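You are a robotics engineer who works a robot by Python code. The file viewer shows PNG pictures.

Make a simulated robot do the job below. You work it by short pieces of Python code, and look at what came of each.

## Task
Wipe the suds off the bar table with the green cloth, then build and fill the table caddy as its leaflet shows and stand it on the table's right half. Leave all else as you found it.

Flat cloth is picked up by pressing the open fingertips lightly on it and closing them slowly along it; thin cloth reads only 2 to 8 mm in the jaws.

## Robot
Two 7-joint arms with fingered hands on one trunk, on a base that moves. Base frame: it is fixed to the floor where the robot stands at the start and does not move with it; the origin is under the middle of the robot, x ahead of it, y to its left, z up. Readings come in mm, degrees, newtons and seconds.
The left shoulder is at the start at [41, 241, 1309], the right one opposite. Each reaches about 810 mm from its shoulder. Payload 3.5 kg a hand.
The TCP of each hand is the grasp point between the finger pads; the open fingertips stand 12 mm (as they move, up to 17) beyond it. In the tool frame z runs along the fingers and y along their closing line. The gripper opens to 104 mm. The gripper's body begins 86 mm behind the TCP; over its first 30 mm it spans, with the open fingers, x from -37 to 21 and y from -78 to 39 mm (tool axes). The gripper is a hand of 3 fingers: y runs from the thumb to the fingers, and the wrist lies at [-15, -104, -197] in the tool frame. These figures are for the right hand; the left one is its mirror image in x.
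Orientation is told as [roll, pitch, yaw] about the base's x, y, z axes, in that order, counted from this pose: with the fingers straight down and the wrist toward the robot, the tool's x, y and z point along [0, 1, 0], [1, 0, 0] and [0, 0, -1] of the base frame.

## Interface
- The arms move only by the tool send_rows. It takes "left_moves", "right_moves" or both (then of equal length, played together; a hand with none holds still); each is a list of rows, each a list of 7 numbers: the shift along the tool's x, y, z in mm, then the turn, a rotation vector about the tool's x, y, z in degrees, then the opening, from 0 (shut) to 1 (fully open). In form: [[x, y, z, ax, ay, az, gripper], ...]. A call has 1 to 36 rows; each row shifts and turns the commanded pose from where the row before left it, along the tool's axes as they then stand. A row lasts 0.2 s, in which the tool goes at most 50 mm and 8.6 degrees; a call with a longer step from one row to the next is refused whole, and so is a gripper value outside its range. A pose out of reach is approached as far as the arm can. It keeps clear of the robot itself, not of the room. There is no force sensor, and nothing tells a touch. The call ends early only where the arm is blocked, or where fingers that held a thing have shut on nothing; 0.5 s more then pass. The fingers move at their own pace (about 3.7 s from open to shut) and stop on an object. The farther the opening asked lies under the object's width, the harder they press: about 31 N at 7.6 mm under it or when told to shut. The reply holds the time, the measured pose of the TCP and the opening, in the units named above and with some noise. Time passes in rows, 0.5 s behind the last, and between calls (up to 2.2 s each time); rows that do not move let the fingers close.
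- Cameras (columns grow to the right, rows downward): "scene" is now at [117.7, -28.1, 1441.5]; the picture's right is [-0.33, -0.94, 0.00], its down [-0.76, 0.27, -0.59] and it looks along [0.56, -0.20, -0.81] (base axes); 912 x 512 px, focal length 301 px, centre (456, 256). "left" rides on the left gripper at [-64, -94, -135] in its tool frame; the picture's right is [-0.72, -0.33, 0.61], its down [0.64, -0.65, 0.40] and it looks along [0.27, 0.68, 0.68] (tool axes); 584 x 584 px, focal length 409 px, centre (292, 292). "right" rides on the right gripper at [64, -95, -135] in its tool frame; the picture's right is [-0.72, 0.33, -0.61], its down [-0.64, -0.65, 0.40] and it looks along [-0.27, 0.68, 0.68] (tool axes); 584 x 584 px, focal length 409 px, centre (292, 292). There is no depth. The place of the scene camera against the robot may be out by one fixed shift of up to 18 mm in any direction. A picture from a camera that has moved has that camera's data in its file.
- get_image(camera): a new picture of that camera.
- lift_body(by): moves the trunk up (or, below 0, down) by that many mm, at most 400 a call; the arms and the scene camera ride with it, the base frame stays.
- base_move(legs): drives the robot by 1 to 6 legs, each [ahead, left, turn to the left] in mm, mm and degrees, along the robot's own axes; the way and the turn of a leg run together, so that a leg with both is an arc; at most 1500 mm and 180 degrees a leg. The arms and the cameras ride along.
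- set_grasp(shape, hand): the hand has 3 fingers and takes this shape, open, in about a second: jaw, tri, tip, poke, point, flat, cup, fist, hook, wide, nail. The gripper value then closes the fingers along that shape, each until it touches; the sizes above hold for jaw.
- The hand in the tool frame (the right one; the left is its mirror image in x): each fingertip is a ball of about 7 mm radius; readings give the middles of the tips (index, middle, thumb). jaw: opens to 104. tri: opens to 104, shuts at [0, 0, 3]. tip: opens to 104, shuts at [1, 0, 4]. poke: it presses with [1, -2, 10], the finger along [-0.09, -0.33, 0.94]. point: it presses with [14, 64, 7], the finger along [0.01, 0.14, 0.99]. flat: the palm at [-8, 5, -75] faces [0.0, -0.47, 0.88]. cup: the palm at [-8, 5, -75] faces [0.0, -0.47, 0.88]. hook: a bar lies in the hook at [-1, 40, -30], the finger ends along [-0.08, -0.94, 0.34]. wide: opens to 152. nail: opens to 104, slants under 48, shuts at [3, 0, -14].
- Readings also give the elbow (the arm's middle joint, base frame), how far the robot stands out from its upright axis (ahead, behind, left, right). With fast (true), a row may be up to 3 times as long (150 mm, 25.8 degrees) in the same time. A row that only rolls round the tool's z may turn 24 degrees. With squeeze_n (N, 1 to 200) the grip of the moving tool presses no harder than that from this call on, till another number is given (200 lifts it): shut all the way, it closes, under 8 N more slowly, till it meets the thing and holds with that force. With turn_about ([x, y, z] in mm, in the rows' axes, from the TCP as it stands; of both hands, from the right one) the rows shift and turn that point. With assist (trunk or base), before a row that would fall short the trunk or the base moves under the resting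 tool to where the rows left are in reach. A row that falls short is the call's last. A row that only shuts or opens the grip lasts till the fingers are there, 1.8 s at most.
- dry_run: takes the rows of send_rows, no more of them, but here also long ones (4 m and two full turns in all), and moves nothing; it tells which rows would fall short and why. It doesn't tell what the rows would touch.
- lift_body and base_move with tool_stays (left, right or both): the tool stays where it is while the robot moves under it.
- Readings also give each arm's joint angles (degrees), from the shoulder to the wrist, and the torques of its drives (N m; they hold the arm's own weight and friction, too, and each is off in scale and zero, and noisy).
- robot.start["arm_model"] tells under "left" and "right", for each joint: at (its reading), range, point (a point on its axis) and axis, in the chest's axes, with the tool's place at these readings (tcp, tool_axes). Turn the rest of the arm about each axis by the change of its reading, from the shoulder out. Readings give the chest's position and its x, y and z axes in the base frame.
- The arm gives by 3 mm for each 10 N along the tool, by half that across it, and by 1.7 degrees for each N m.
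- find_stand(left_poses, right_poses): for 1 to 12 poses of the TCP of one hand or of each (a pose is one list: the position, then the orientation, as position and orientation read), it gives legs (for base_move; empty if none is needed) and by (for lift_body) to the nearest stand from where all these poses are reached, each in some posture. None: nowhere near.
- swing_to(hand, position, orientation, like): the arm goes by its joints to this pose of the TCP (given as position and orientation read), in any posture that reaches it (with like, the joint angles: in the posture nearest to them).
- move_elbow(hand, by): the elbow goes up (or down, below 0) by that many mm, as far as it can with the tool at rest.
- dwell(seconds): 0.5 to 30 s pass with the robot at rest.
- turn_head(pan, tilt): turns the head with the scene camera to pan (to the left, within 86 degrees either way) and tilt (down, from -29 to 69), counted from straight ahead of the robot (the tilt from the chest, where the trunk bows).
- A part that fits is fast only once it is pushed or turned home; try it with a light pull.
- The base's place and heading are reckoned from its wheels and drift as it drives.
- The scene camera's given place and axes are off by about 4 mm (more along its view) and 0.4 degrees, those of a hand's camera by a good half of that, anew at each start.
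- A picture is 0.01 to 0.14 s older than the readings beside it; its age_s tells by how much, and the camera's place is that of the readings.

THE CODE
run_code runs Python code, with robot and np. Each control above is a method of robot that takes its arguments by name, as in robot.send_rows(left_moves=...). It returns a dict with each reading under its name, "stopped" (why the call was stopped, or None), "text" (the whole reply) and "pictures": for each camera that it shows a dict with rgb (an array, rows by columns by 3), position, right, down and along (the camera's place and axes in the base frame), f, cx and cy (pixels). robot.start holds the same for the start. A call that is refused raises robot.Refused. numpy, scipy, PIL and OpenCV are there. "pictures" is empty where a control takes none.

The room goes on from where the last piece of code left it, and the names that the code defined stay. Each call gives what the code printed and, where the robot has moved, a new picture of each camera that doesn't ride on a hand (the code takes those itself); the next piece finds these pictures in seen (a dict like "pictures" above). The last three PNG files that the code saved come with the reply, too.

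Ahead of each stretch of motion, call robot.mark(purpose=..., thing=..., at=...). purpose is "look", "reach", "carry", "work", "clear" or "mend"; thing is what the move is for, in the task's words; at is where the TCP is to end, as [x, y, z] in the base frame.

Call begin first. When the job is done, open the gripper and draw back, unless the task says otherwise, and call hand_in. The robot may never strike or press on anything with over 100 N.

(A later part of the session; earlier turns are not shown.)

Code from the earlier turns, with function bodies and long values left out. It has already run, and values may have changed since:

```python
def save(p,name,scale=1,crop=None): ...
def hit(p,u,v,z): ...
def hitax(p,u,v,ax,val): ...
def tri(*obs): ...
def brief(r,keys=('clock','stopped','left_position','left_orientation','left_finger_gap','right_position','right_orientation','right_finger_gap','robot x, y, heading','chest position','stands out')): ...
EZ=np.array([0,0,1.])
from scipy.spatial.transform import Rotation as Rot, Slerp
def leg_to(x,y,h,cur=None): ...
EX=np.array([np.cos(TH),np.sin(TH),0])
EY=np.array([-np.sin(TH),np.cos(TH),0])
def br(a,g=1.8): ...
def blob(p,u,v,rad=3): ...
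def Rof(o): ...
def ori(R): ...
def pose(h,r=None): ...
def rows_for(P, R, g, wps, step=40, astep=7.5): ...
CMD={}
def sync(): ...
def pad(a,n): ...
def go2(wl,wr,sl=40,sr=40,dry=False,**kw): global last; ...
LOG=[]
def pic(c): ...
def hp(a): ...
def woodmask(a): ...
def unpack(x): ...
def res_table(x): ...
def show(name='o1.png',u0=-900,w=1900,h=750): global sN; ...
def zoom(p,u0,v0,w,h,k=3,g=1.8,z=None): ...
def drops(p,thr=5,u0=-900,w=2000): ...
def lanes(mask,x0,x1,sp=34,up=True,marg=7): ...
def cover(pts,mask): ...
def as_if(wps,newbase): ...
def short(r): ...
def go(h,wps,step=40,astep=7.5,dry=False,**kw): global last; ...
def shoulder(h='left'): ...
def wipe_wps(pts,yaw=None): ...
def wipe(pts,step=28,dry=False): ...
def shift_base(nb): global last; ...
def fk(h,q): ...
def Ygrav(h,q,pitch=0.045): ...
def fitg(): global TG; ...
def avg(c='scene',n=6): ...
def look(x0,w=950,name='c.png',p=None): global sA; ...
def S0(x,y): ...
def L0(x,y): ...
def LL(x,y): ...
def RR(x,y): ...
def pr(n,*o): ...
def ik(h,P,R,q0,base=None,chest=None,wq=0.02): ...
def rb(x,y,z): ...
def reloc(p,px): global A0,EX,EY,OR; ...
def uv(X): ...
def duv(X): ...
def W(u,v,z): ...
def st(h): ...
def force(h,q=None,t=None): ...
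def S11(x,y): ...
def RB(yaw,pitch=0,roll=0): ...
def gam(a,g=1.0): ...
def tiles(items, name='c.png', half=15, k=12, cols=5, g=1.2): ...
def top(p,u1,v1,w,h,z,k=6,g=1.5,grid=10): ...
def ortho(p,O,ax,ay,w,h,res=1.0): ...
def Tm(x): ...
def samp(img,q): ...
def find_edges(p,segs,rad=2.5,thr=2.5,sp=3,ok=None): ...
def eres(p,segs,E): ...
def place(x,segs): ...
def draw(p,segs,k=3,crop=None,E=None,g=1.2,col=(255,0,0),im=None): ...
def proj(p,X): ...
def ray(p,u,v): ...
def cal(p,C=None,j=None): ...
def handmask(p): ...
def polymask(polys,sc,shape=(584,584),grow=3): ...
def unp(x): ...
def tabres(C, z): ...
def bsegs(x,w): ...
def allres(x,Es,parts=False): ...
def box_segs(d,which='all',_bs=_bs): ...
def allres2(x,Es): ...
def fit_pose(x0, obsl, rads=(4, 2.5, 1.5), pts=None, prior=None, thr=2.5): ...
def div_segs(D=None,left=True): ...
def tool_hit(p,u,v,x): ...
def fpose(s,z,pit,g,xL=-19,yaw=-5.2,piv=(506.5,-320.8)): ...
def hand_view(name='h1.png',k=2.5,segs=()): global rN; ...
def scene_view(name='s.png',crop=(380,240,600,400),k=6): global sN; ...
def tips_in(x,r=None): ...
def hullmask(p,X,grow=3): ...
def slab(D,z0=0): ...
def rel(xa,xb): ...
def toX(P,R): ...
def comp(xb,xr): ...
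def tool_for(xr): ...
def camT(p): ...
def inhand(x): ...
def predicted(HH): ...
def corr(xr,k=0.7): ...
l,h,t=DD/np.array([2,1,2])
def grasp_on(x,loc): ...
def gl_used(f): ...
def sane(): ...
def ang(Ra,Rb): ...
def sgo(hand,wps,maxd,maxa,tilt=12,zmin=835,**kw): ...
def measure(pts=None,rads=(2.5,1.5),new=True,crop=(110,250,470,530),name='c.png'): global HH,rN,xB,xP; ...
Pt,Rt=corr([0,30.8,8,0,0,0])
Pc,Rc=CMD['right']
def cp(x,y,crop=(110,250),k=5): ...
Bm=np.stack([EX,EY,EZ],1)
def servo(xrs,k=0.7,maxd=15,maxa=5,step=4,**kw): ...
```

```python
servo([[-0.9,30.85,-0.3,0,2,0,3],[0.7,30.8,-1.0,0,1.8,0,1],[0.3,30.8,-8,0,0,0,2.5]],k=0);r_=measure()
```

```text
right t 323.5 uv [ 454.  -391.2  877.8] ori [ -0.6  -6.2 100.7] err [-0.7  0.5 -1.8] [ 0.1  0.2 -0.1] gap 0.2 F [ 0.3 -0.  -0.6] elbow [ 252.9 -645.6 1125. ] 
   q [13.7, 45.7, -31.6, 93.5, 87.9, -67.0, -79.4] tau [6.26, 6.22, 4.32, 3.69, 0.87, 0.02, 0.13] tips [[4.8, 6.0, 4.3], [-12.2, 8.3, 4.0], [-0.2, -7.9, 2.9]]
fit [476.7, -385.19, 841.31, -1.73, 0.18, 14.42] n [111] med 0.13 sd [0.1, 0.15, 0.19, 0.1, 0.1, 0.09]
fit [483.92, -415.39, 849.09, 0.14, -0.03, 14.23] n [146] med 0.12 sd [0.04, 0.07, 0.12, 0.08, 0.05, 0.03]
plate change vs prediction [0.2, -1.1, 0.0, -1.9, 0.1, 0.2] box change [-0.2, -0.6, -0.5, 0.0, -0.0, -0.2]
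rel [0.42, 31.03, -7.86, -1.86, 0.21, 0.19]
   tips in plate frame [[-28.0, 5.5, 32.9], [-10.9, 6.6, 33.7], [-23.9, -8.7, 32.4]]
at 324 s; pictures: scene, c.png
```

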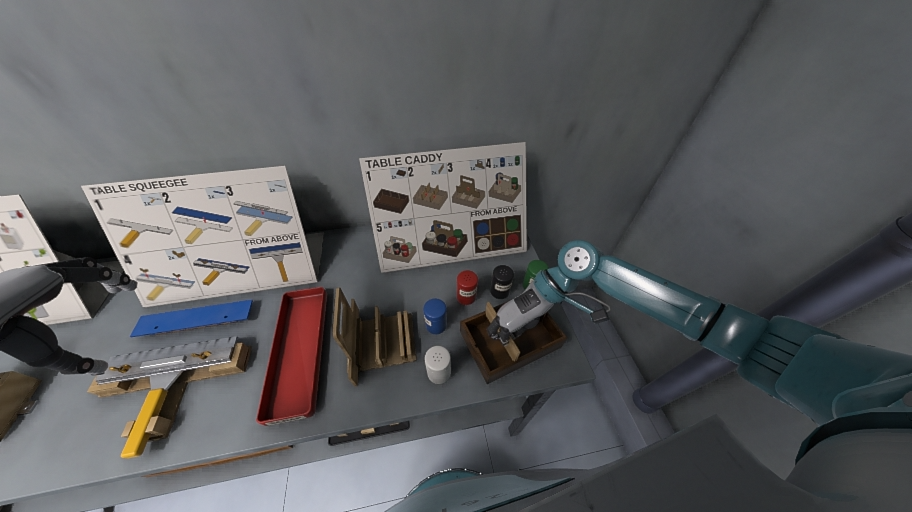

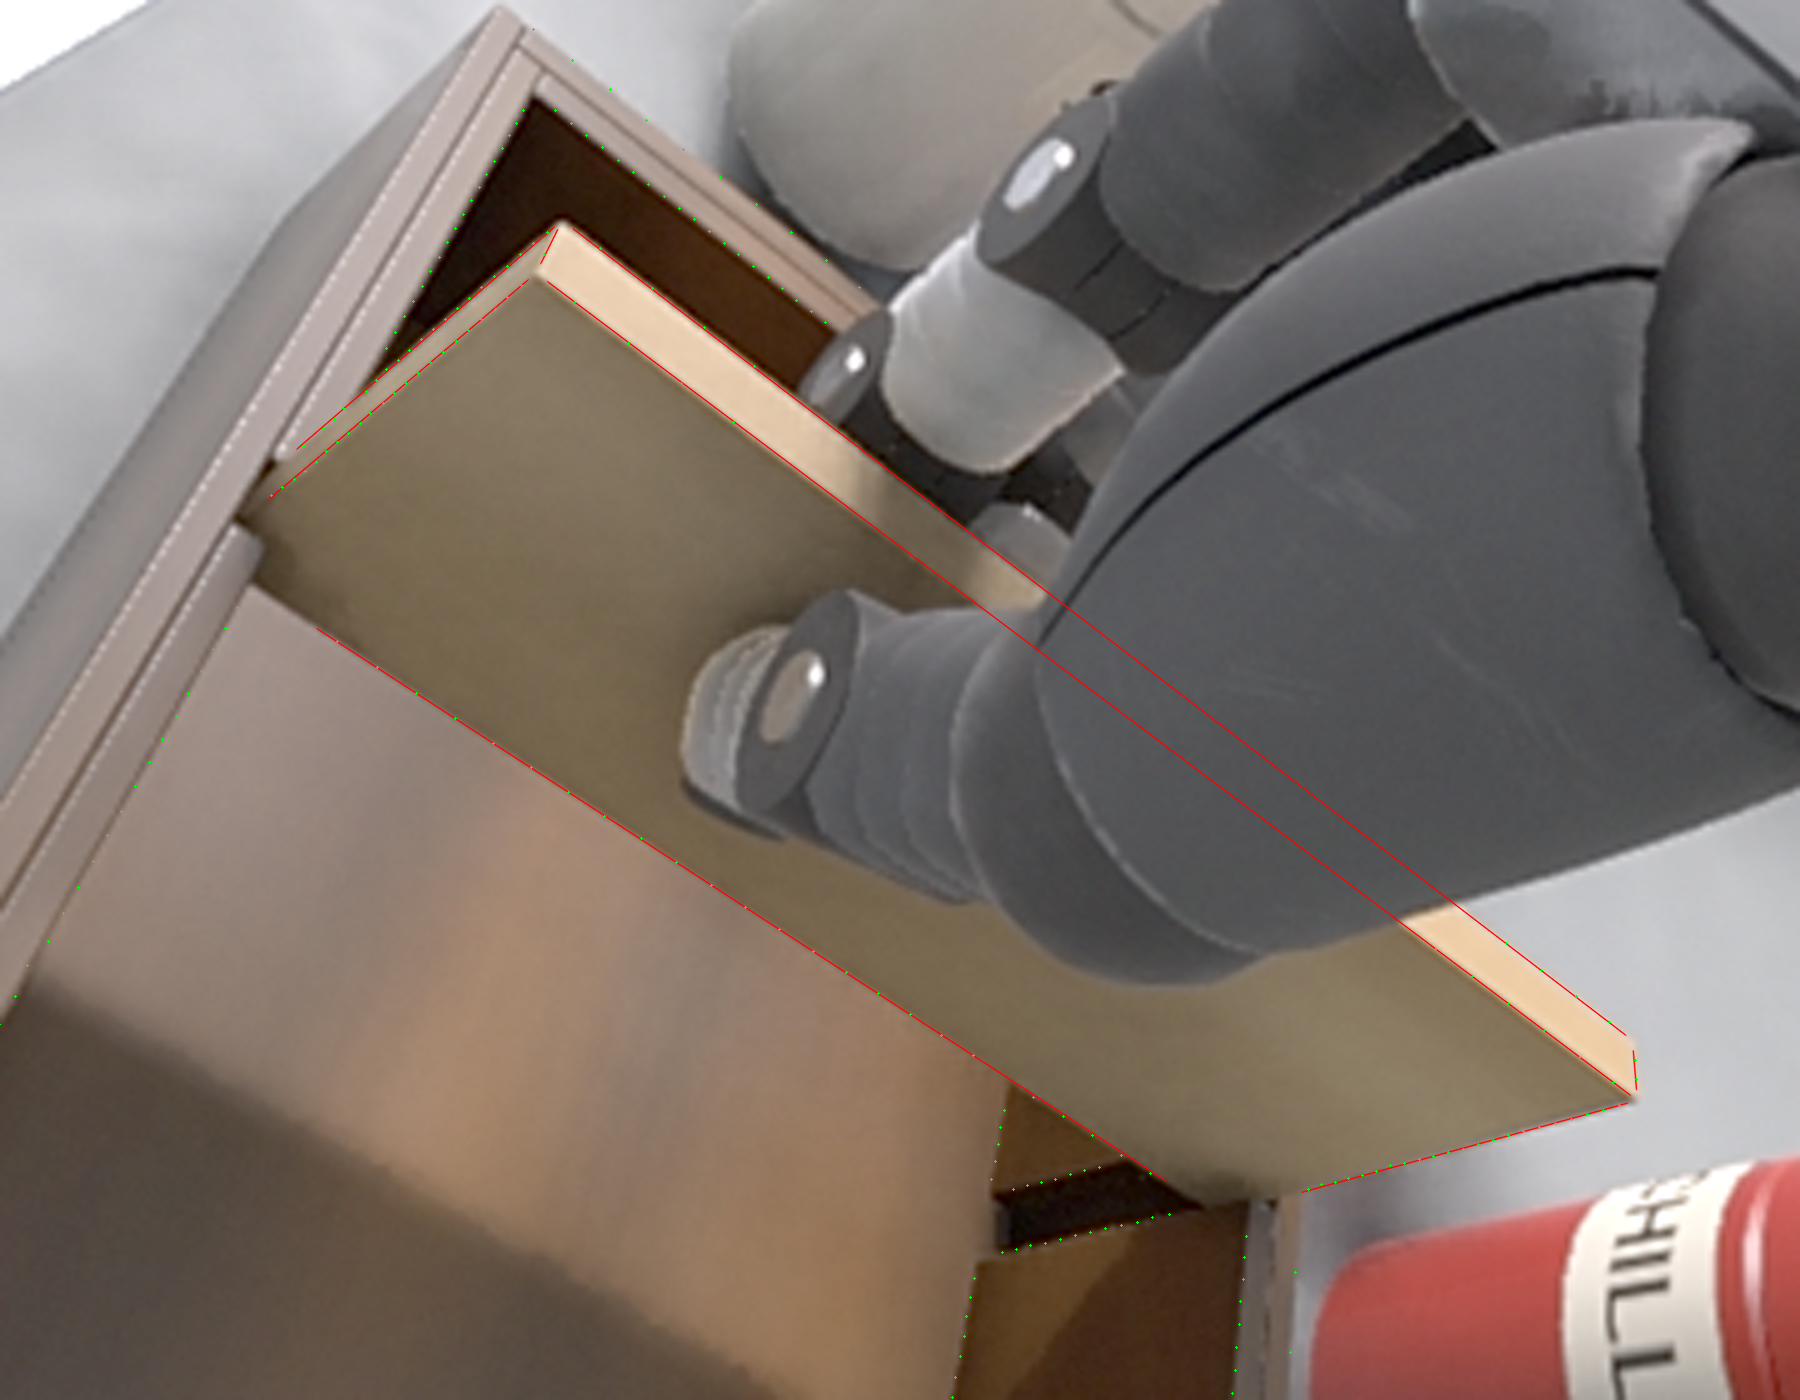

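```python
robot.mark(purpose='work',thing='cross divider',at=corr([0.1,29.8,-41.5,-1.86,0,0],0)[0].tolist())
servo([[0.1,29.8,-16,-1.86,0,0,8],[0.1,29.8,-37,-1.86,0,0,7],[0.1,29.8,-42.5,-1.86,0,0,3]],k=0,maxd=40);r_=measure(crop=(110,200,470,530))
```

```text
right t 325.1 uv [ 453.  -392.8  843.6] ori [ -1.   -6.  100.8] err [-1.5  0.1 -1.3] [-0.1 -0.   0.2] gap 0.2 F [0.1 0.2 2.1] elbow [ 251.9 -633.8 1117. ] 
   q [13.3, 42.7, -32.6, 87.1, 87.2, -65.1, -85.2] tau [5.22, 6.54, 3.57, 2.53, 0.58, 0.01, 0.04] tips [[4.8, 6.0, 4.3], [-10.5, 7.8, 4.0], [-1.1, -8.8, 3.1]]
fit [476.03, -386.87, 807.91, 0.01, 0.48, 14.62] n [56] med 0.1 sd [0.39, 0.4, 0.47, 0.19, 0.28, 0.25]
fit [484.28, -416.74, 848.89, -0.07, 0.33, 14.02] n [110] med 0.18 sd [0.05, 0.16, 0.17, 0.1, 0.09, 0.04]
plate change vs prediction [-0.9, 0.3, 0.3, 1.9, 0.8, 0.1] box change [0.4, -1.4, -0.2, -0.2, 0.4, -0.2]
rel [-0.53, 31.02, -40.94, 0.08, 0.15, 0.59]
   tips in plate frame [[-28.3, 6.8, 31.7], [-12.9, 7.6, 32.6], [-23.4, -8.4, 31.5]]
at 325 s; pictures: scene, c.png
```

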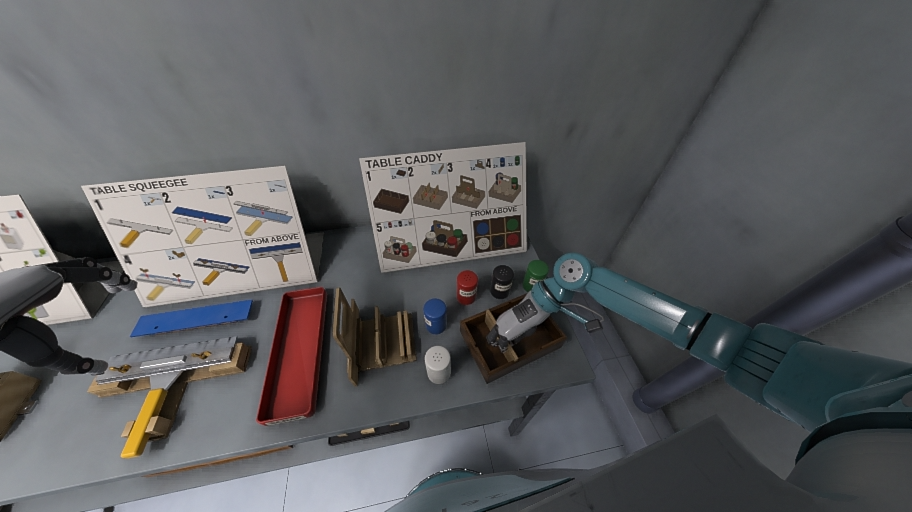

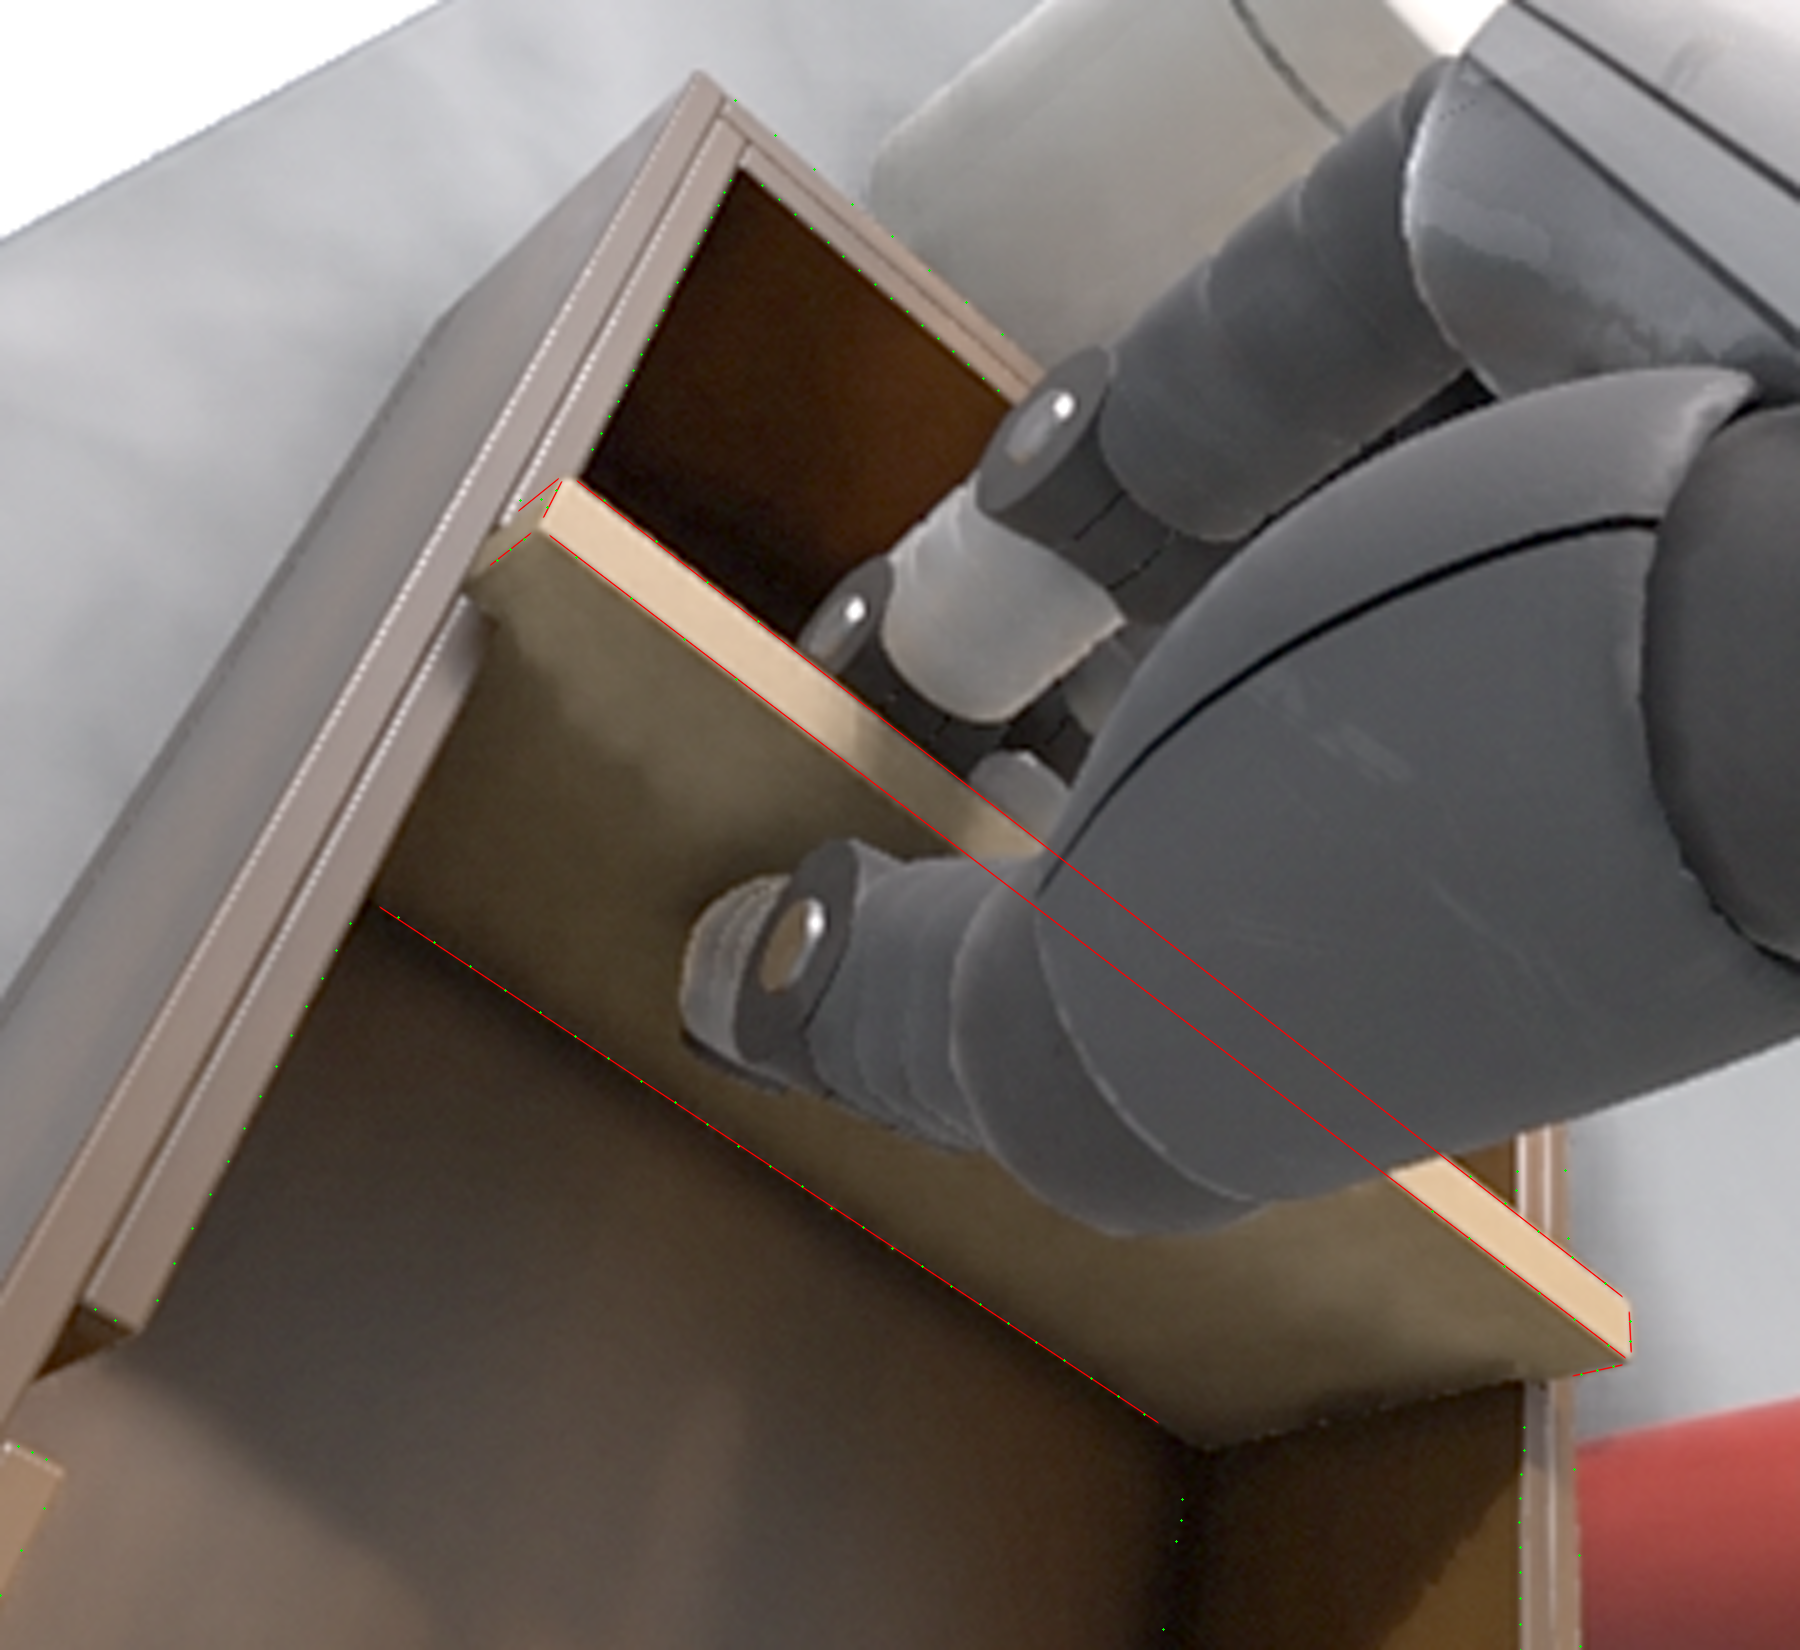

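```python
Ps,Rs=CMD['right']
sgo('right',[(Ps-[0,0,3.5],Rs,0,1.8),(Ps-[0,0,3.5],Rs,0)],10,3);st('right');r_=measure(crop=(110,200,470,530),name='c0.png')
sgo('right',[(Ps+[0,0,5.5],Rs,0,3)],14,3);st('right');r_=measure(crop=(110,200,470,530))
```

```text
right t 325.9 uv [ 452.9 -393.   843.1] ori [ -1.1  -6.1 100.8] err [-1.6 -0.1  1.7] [ 0.  -0.1  0.2] gap 0.2 F [0.7 0.1 8.4] elbow [ 251.9 -633.8 1117. ] 
   q [13.1, 42.7, -32.5, 87.1, 87.3, -65.0, -85.4] tau [3.52, 5.85, 2.1, 1.35, -0.2, -0.2, 0.03] tips [[4.8, 6.0, 4.3], [-10.5, 7.8, 4.0], [-1.2, -7.6, 3.3]]
fit [476.07, -386.26, 809.38, 0.26, 0.48, 14.76] n [60] med 0.11 sd [0.36, 0.37, 0.43, 0.18, 0.27, 0.23]
fit [484.49, -416.11, 850.14, 0.06, 0.25, 14.09] n [108] med 0.18 sd [0.05, 0.19, 0.18, 0.1, 0.09, 0.04]
plate change vs prediction [-0.1, -0.1, 0.6, 0.1, 0.2, 0.2] box change [0.2, 0.6, 1.2, 0.1, -0.1, 0.1]
rel [-0.72, 30.96, -40.79, 0.19, 0.23, 0.67]
   tips in plate frame [[-28.7, 6.3, 29.7], [-13.3, 6.9, 30.6], [-23.7, -7.8, 29.5]]
right t 326.9 uv [ 452.7 -392.1  849.6] ori [ -1.   -6.  100.8] err [-1.8  0.8 -0.8] [-0.1 -0.   0.2] gap 0.2 F [-0.   0.   0.1] elbow [ 250.2 -636.3 1117.7] 
   q [13.1, 43.3, -32.4, 88.5, 87.1, -65.3, -84.1] tau [5.83, 6.31, 4.22, 3.29, 0.79, 0.05, 0.04] tips [[4.8, 6.0, 4.3], [-10.5, 7.8, 4.0], [-1.0, -9.2, 2.7]]
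fit [476.62, -385.69, 812.27, -0.29, -0.48, 14.3] n [65] med 0.08 sd [0.33, 0.34, 0.4, 0.16, 0.26, 0.22]
fit [484.0, -416.17, 848.09, 0.01, 0.01, 14.26] n [109] med 0.15 sd [0.04, 0.12, 0.14, 0.08, 0.07, 0.04]
plate change vs prediction [0.9, 0.6, -0.9, -0.2, -1.2, -0.3] box change [-0.5, -0.1, -2.1, -0.1, -0.2, 0.2]
rel [0.36, 31.35, -35.82, -0.29, -0.49, 0.04]
   tips in plate frame [[-28.8, 6.2, 33.9], [-13.5, 7.0, 34.5], [-24.0, -9.4, 33.9]]
at 327 s; pictures: scene, c0.png, c.png
```

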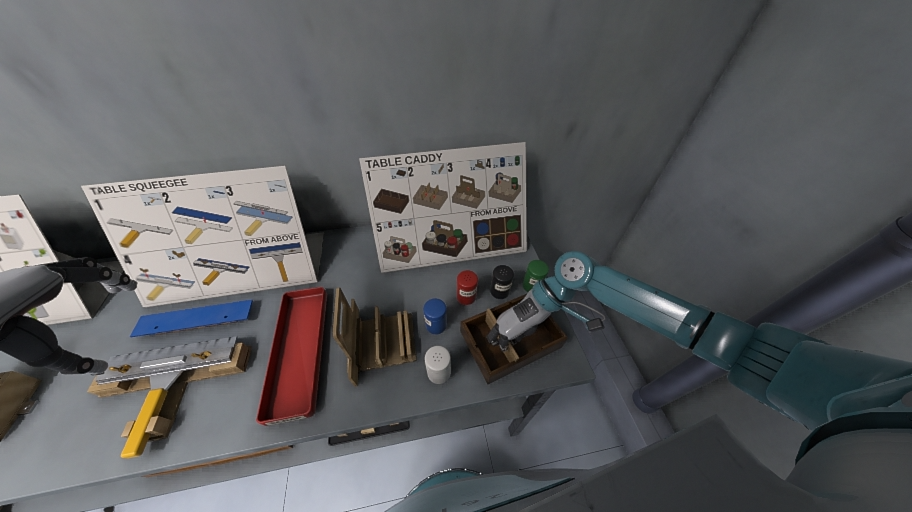

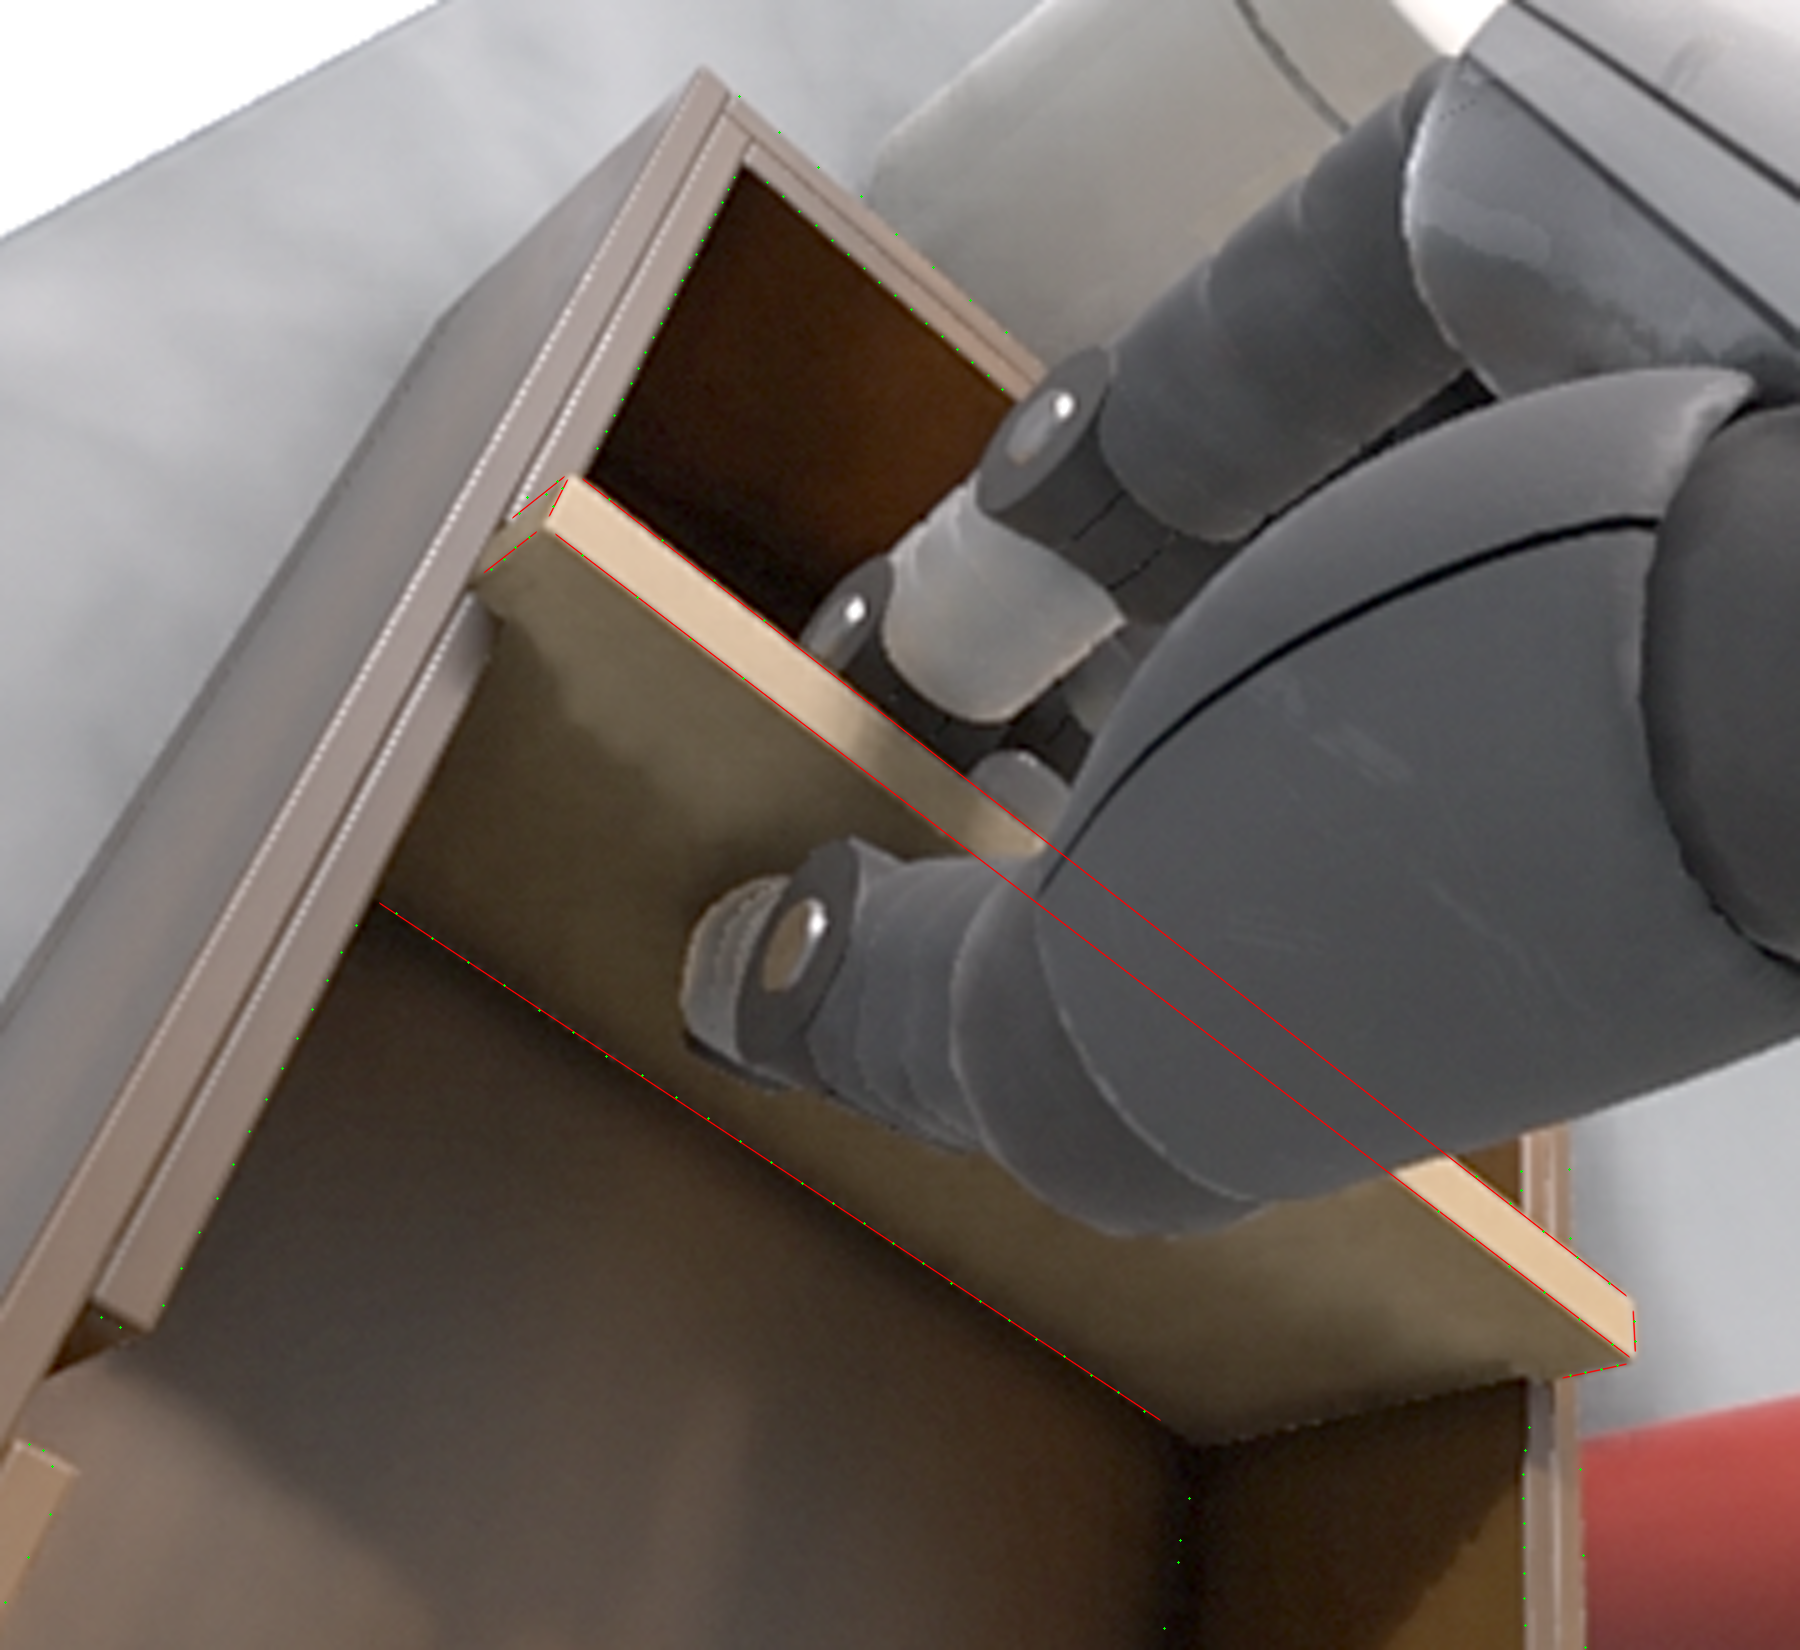

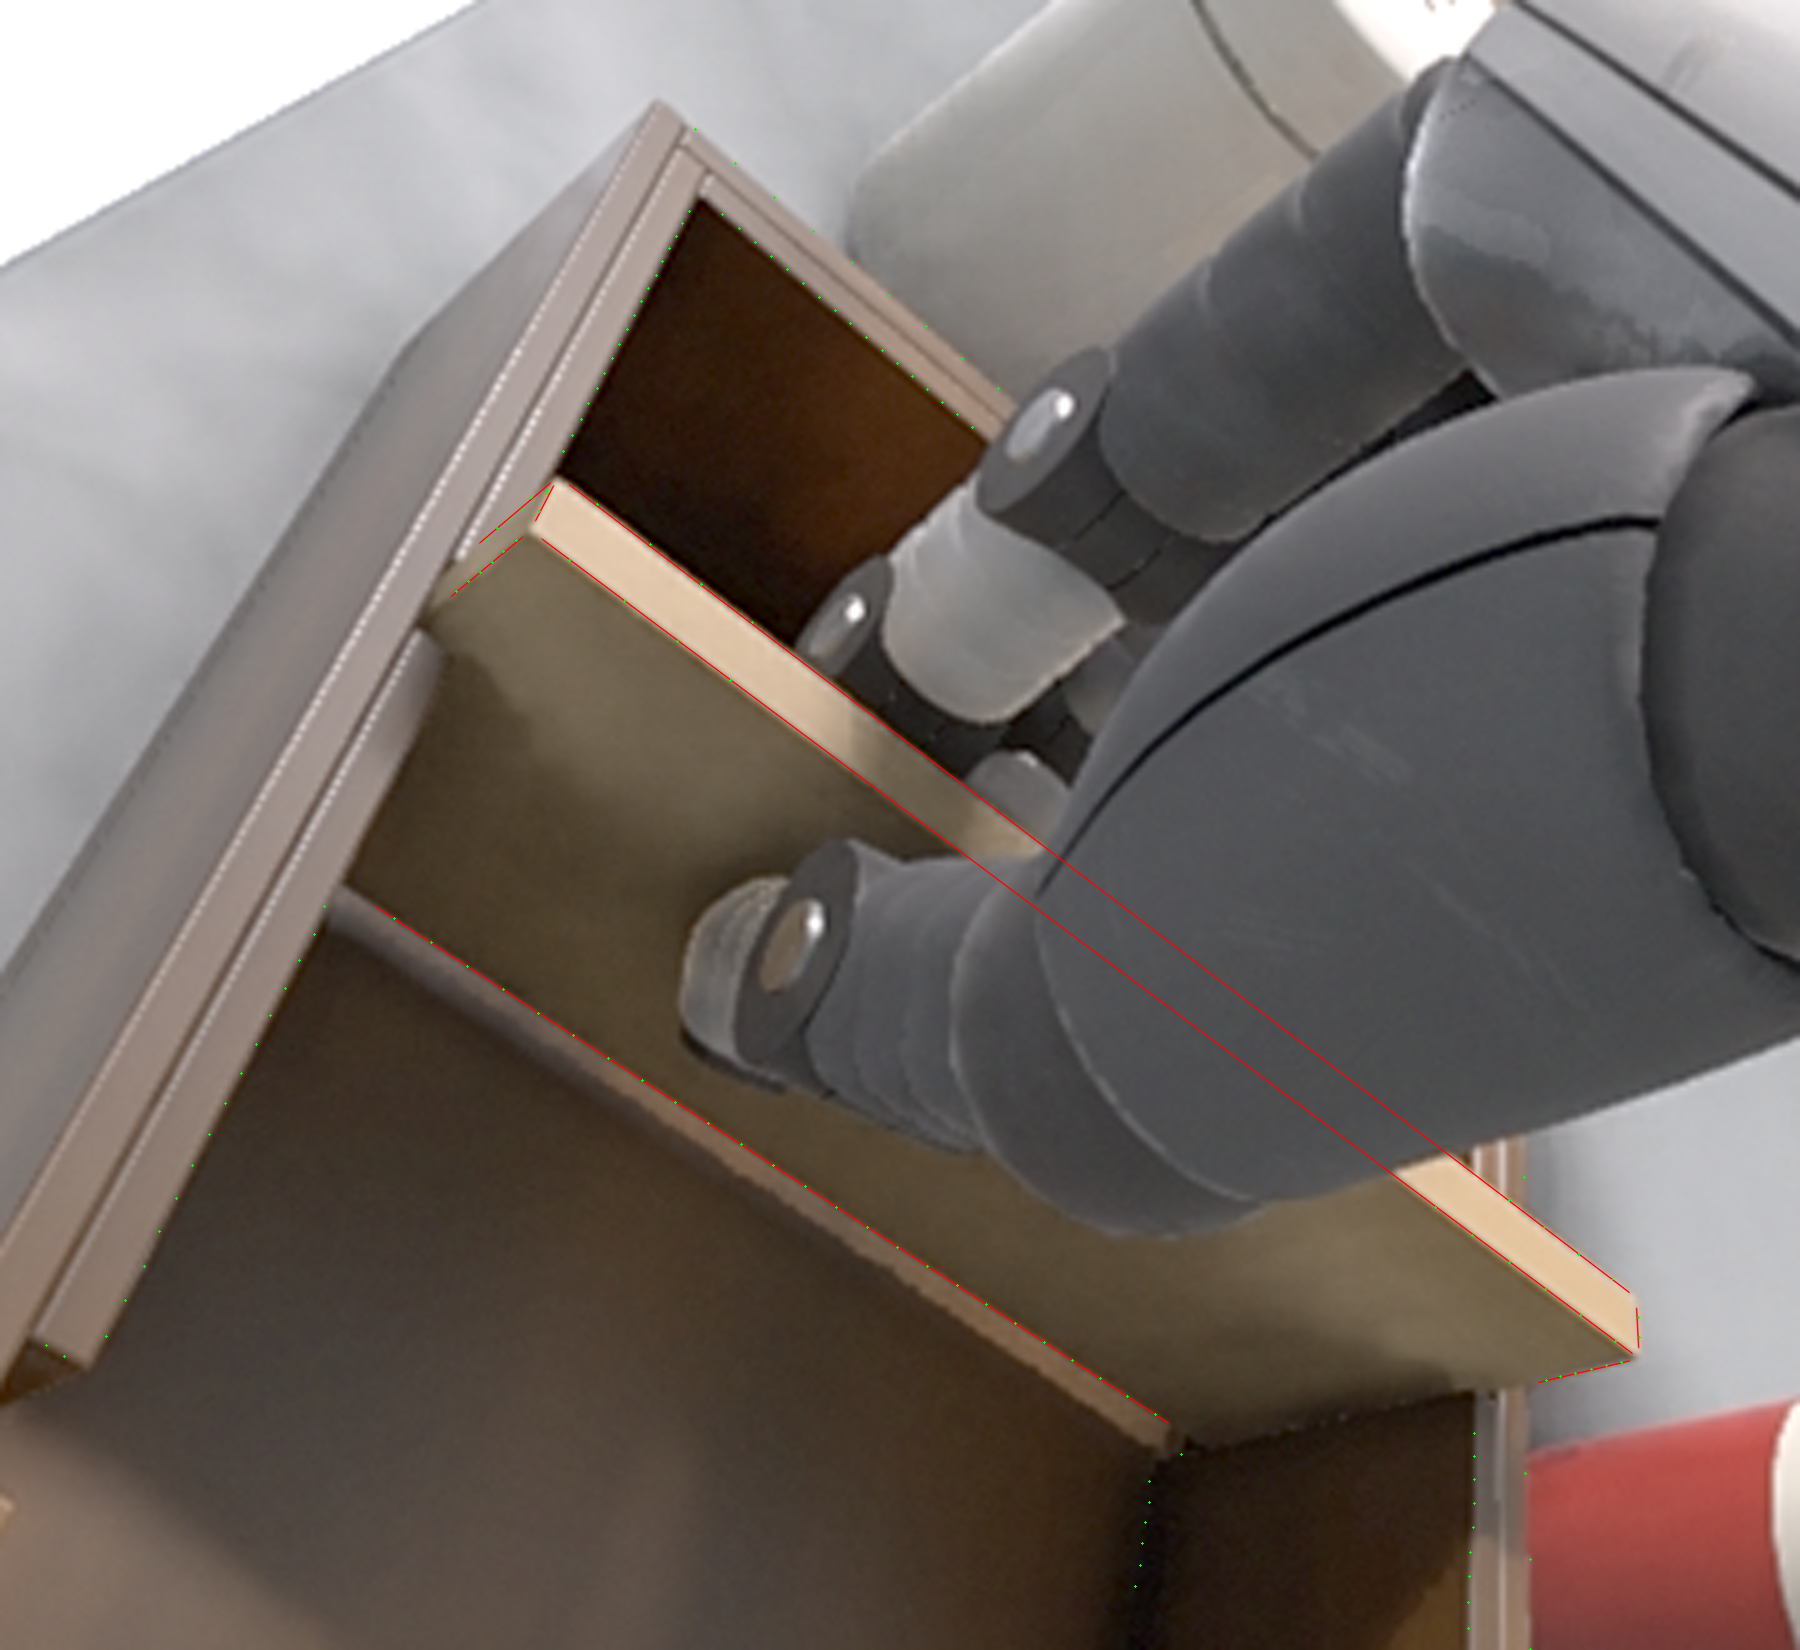

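```python
print(len(LOG),type(LOG[0]))
sN=avg('scene',12);save({'rgb':gam(sN['rgb'])},'s.png',10,(355,138,535,275))
for q in [(359,157),(525,142),(528,251),(381,271)]: print(uv(hit(cal(sN),*q,800)) if q[1]>200 else None)
```

```text
87 <class 'dict'>
None
None
[ 739.7 -549.3  800. ]
[ 742.6 -120.6  800. ]
at 327 s; pictures: s.png
```

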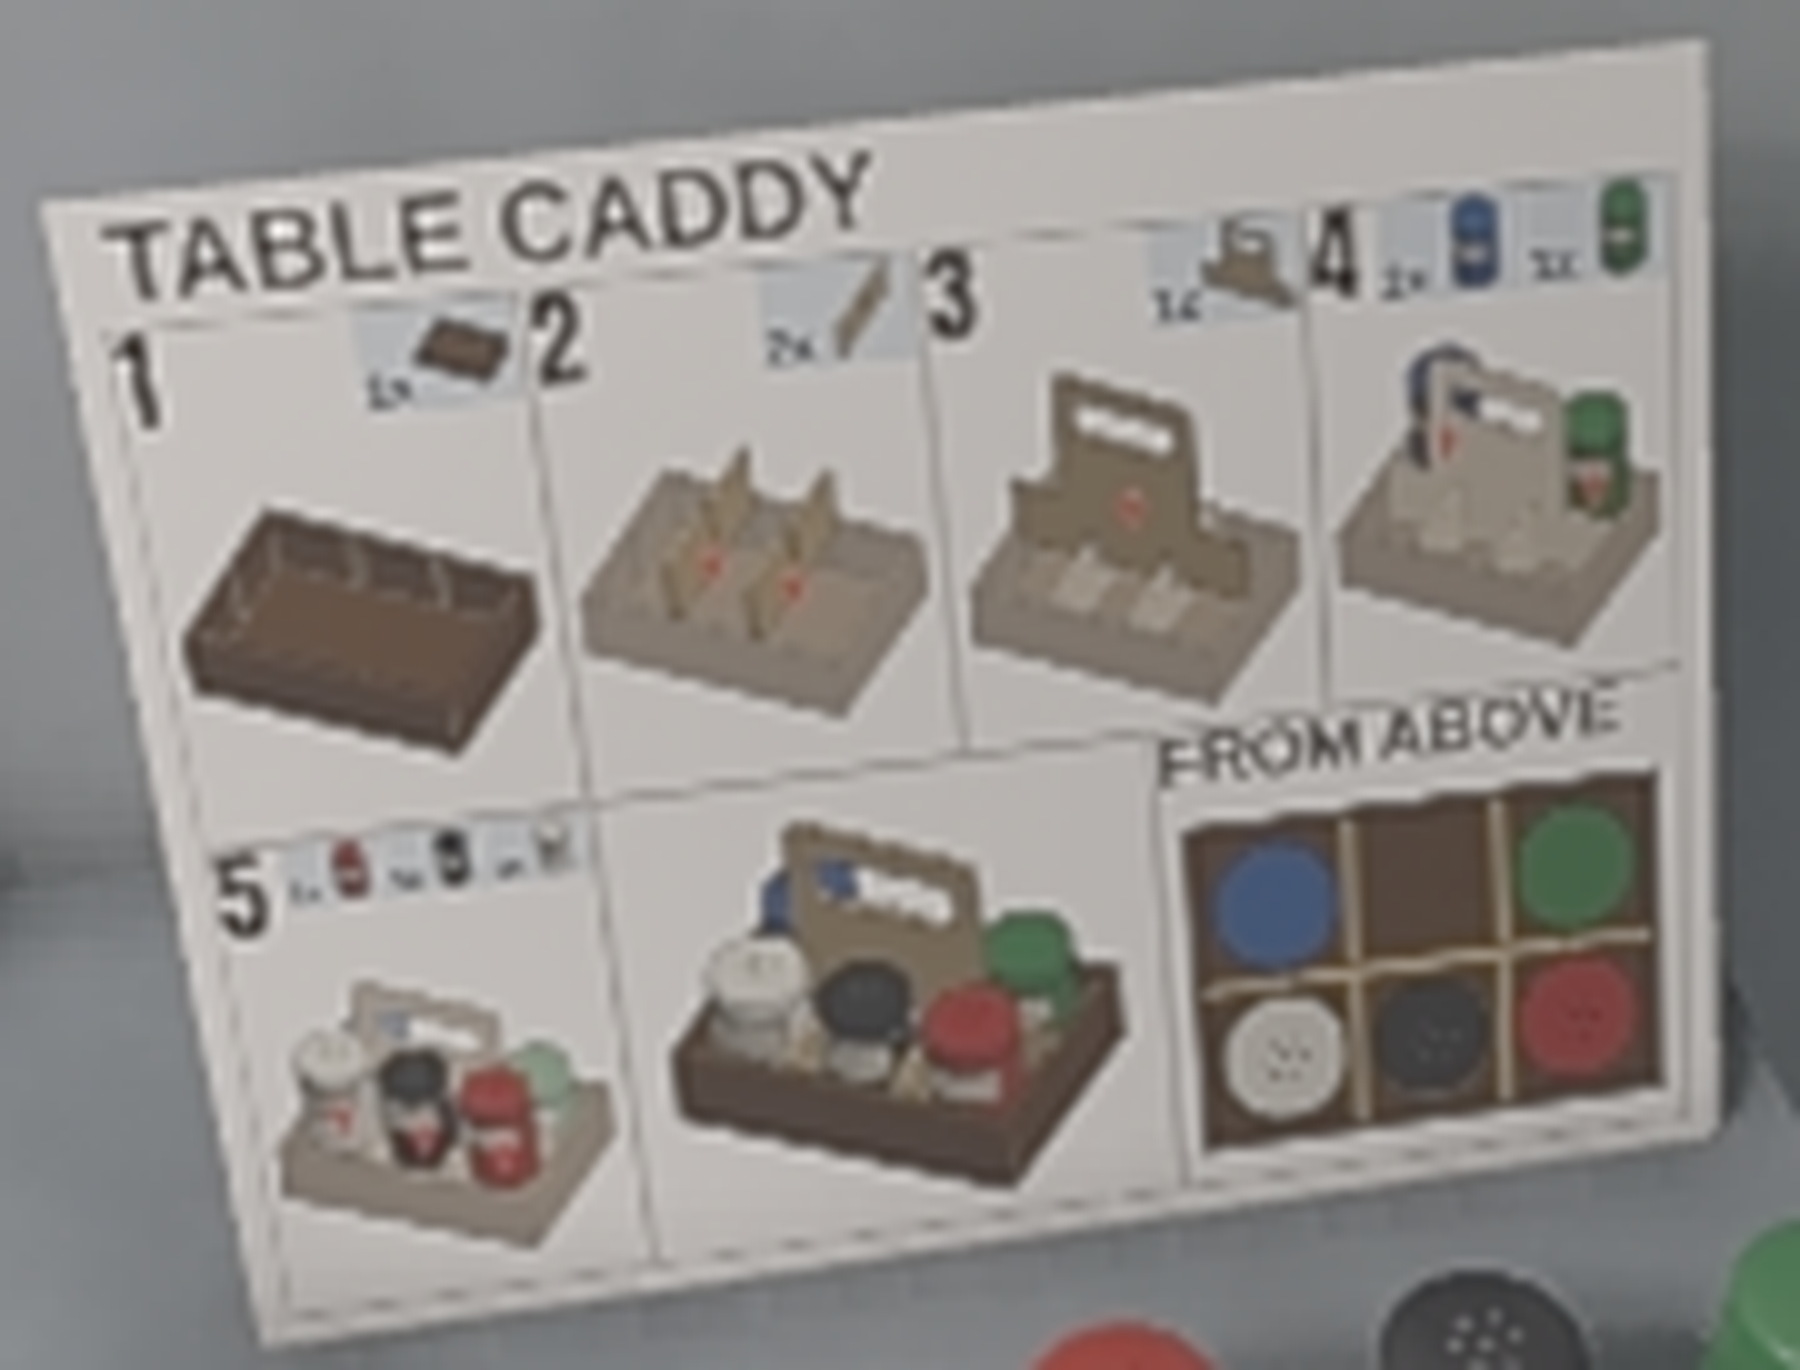

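```python
sgo('right',[(Ps-[0,0,1],Rs,0,4),(Ps-[0,0,10],Rs,0,3),(Ps-[0,0,10],Rs,0)],20,3,zmin=830);st('right');r_=measure(crop=(110,200,470,530),name='c0.png')
```

```text
right t 328.5 uv [ 453.  -392.9  838.2] ori [ -1.3  -6.1 100.9] err [-1.5 -0.1  3.3] [ 0.  -0.3  0.3] gap 0.2 F [0.4 0.2 4.5] elbow [ 254.1 -634.4 1111.6] 
   q [13.2, 41.9, -32.7, 85.6, 87.1, -64.7, -86.6] tau [4.73, 6.18, 2.76, 2.27, 0.24, -0.09, 0.13] tips [[4.8, 6.0, 4.3], [-11.8, 7.7, 3.1], [-0.5, -7.6, 3.2]]
fit [479.68, -386.06, 805.15, 1.15, -3.06, 11.92] n [27] med 0.33 sd [1.0, 1.01, 1.07, 0.37, 0.75, 0.68]
fit [484.55, -416.38, 850.54, -0.0, 0.14, 14.29] n [108] med 0.15 sd [0.05, 0.18, 0.16, 0.09, 0.09, 0.04]
plate change vs prediction [2.0, -0.9, 3.3, 1.2, -2.4, -2.5] box change [0.5, -0.2, 2.5, -0.0, 0.1, 0.0]
Traceback (most recent call last):
  File "code93", line 1, in <module>
    sgo('right',[(Ps-[0,0,1],Rs,0,4),(Ps-[0,0,10],Rs,0,3),(Ps-[0,0,10],Rs,0)],20,3,zmin=830);st('right');r_=measure(crop=(110,200,470,530),name='c0.png')
                                                                                                            ~~~~~~~^^^^^^^^^^^^^^^^^^^^^^^^^^^^^^^^^^^^^^
  File "code85", line 16, in measure
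    assert len(Ep[0])>45 and len(Eb[0])>60,'few edges'
           ^^^^^^^^^^^^^^^^^^^^^^^^^^^^^^^
AssertionError: few edges
at 329 s; pictures: scene, c0.png
```

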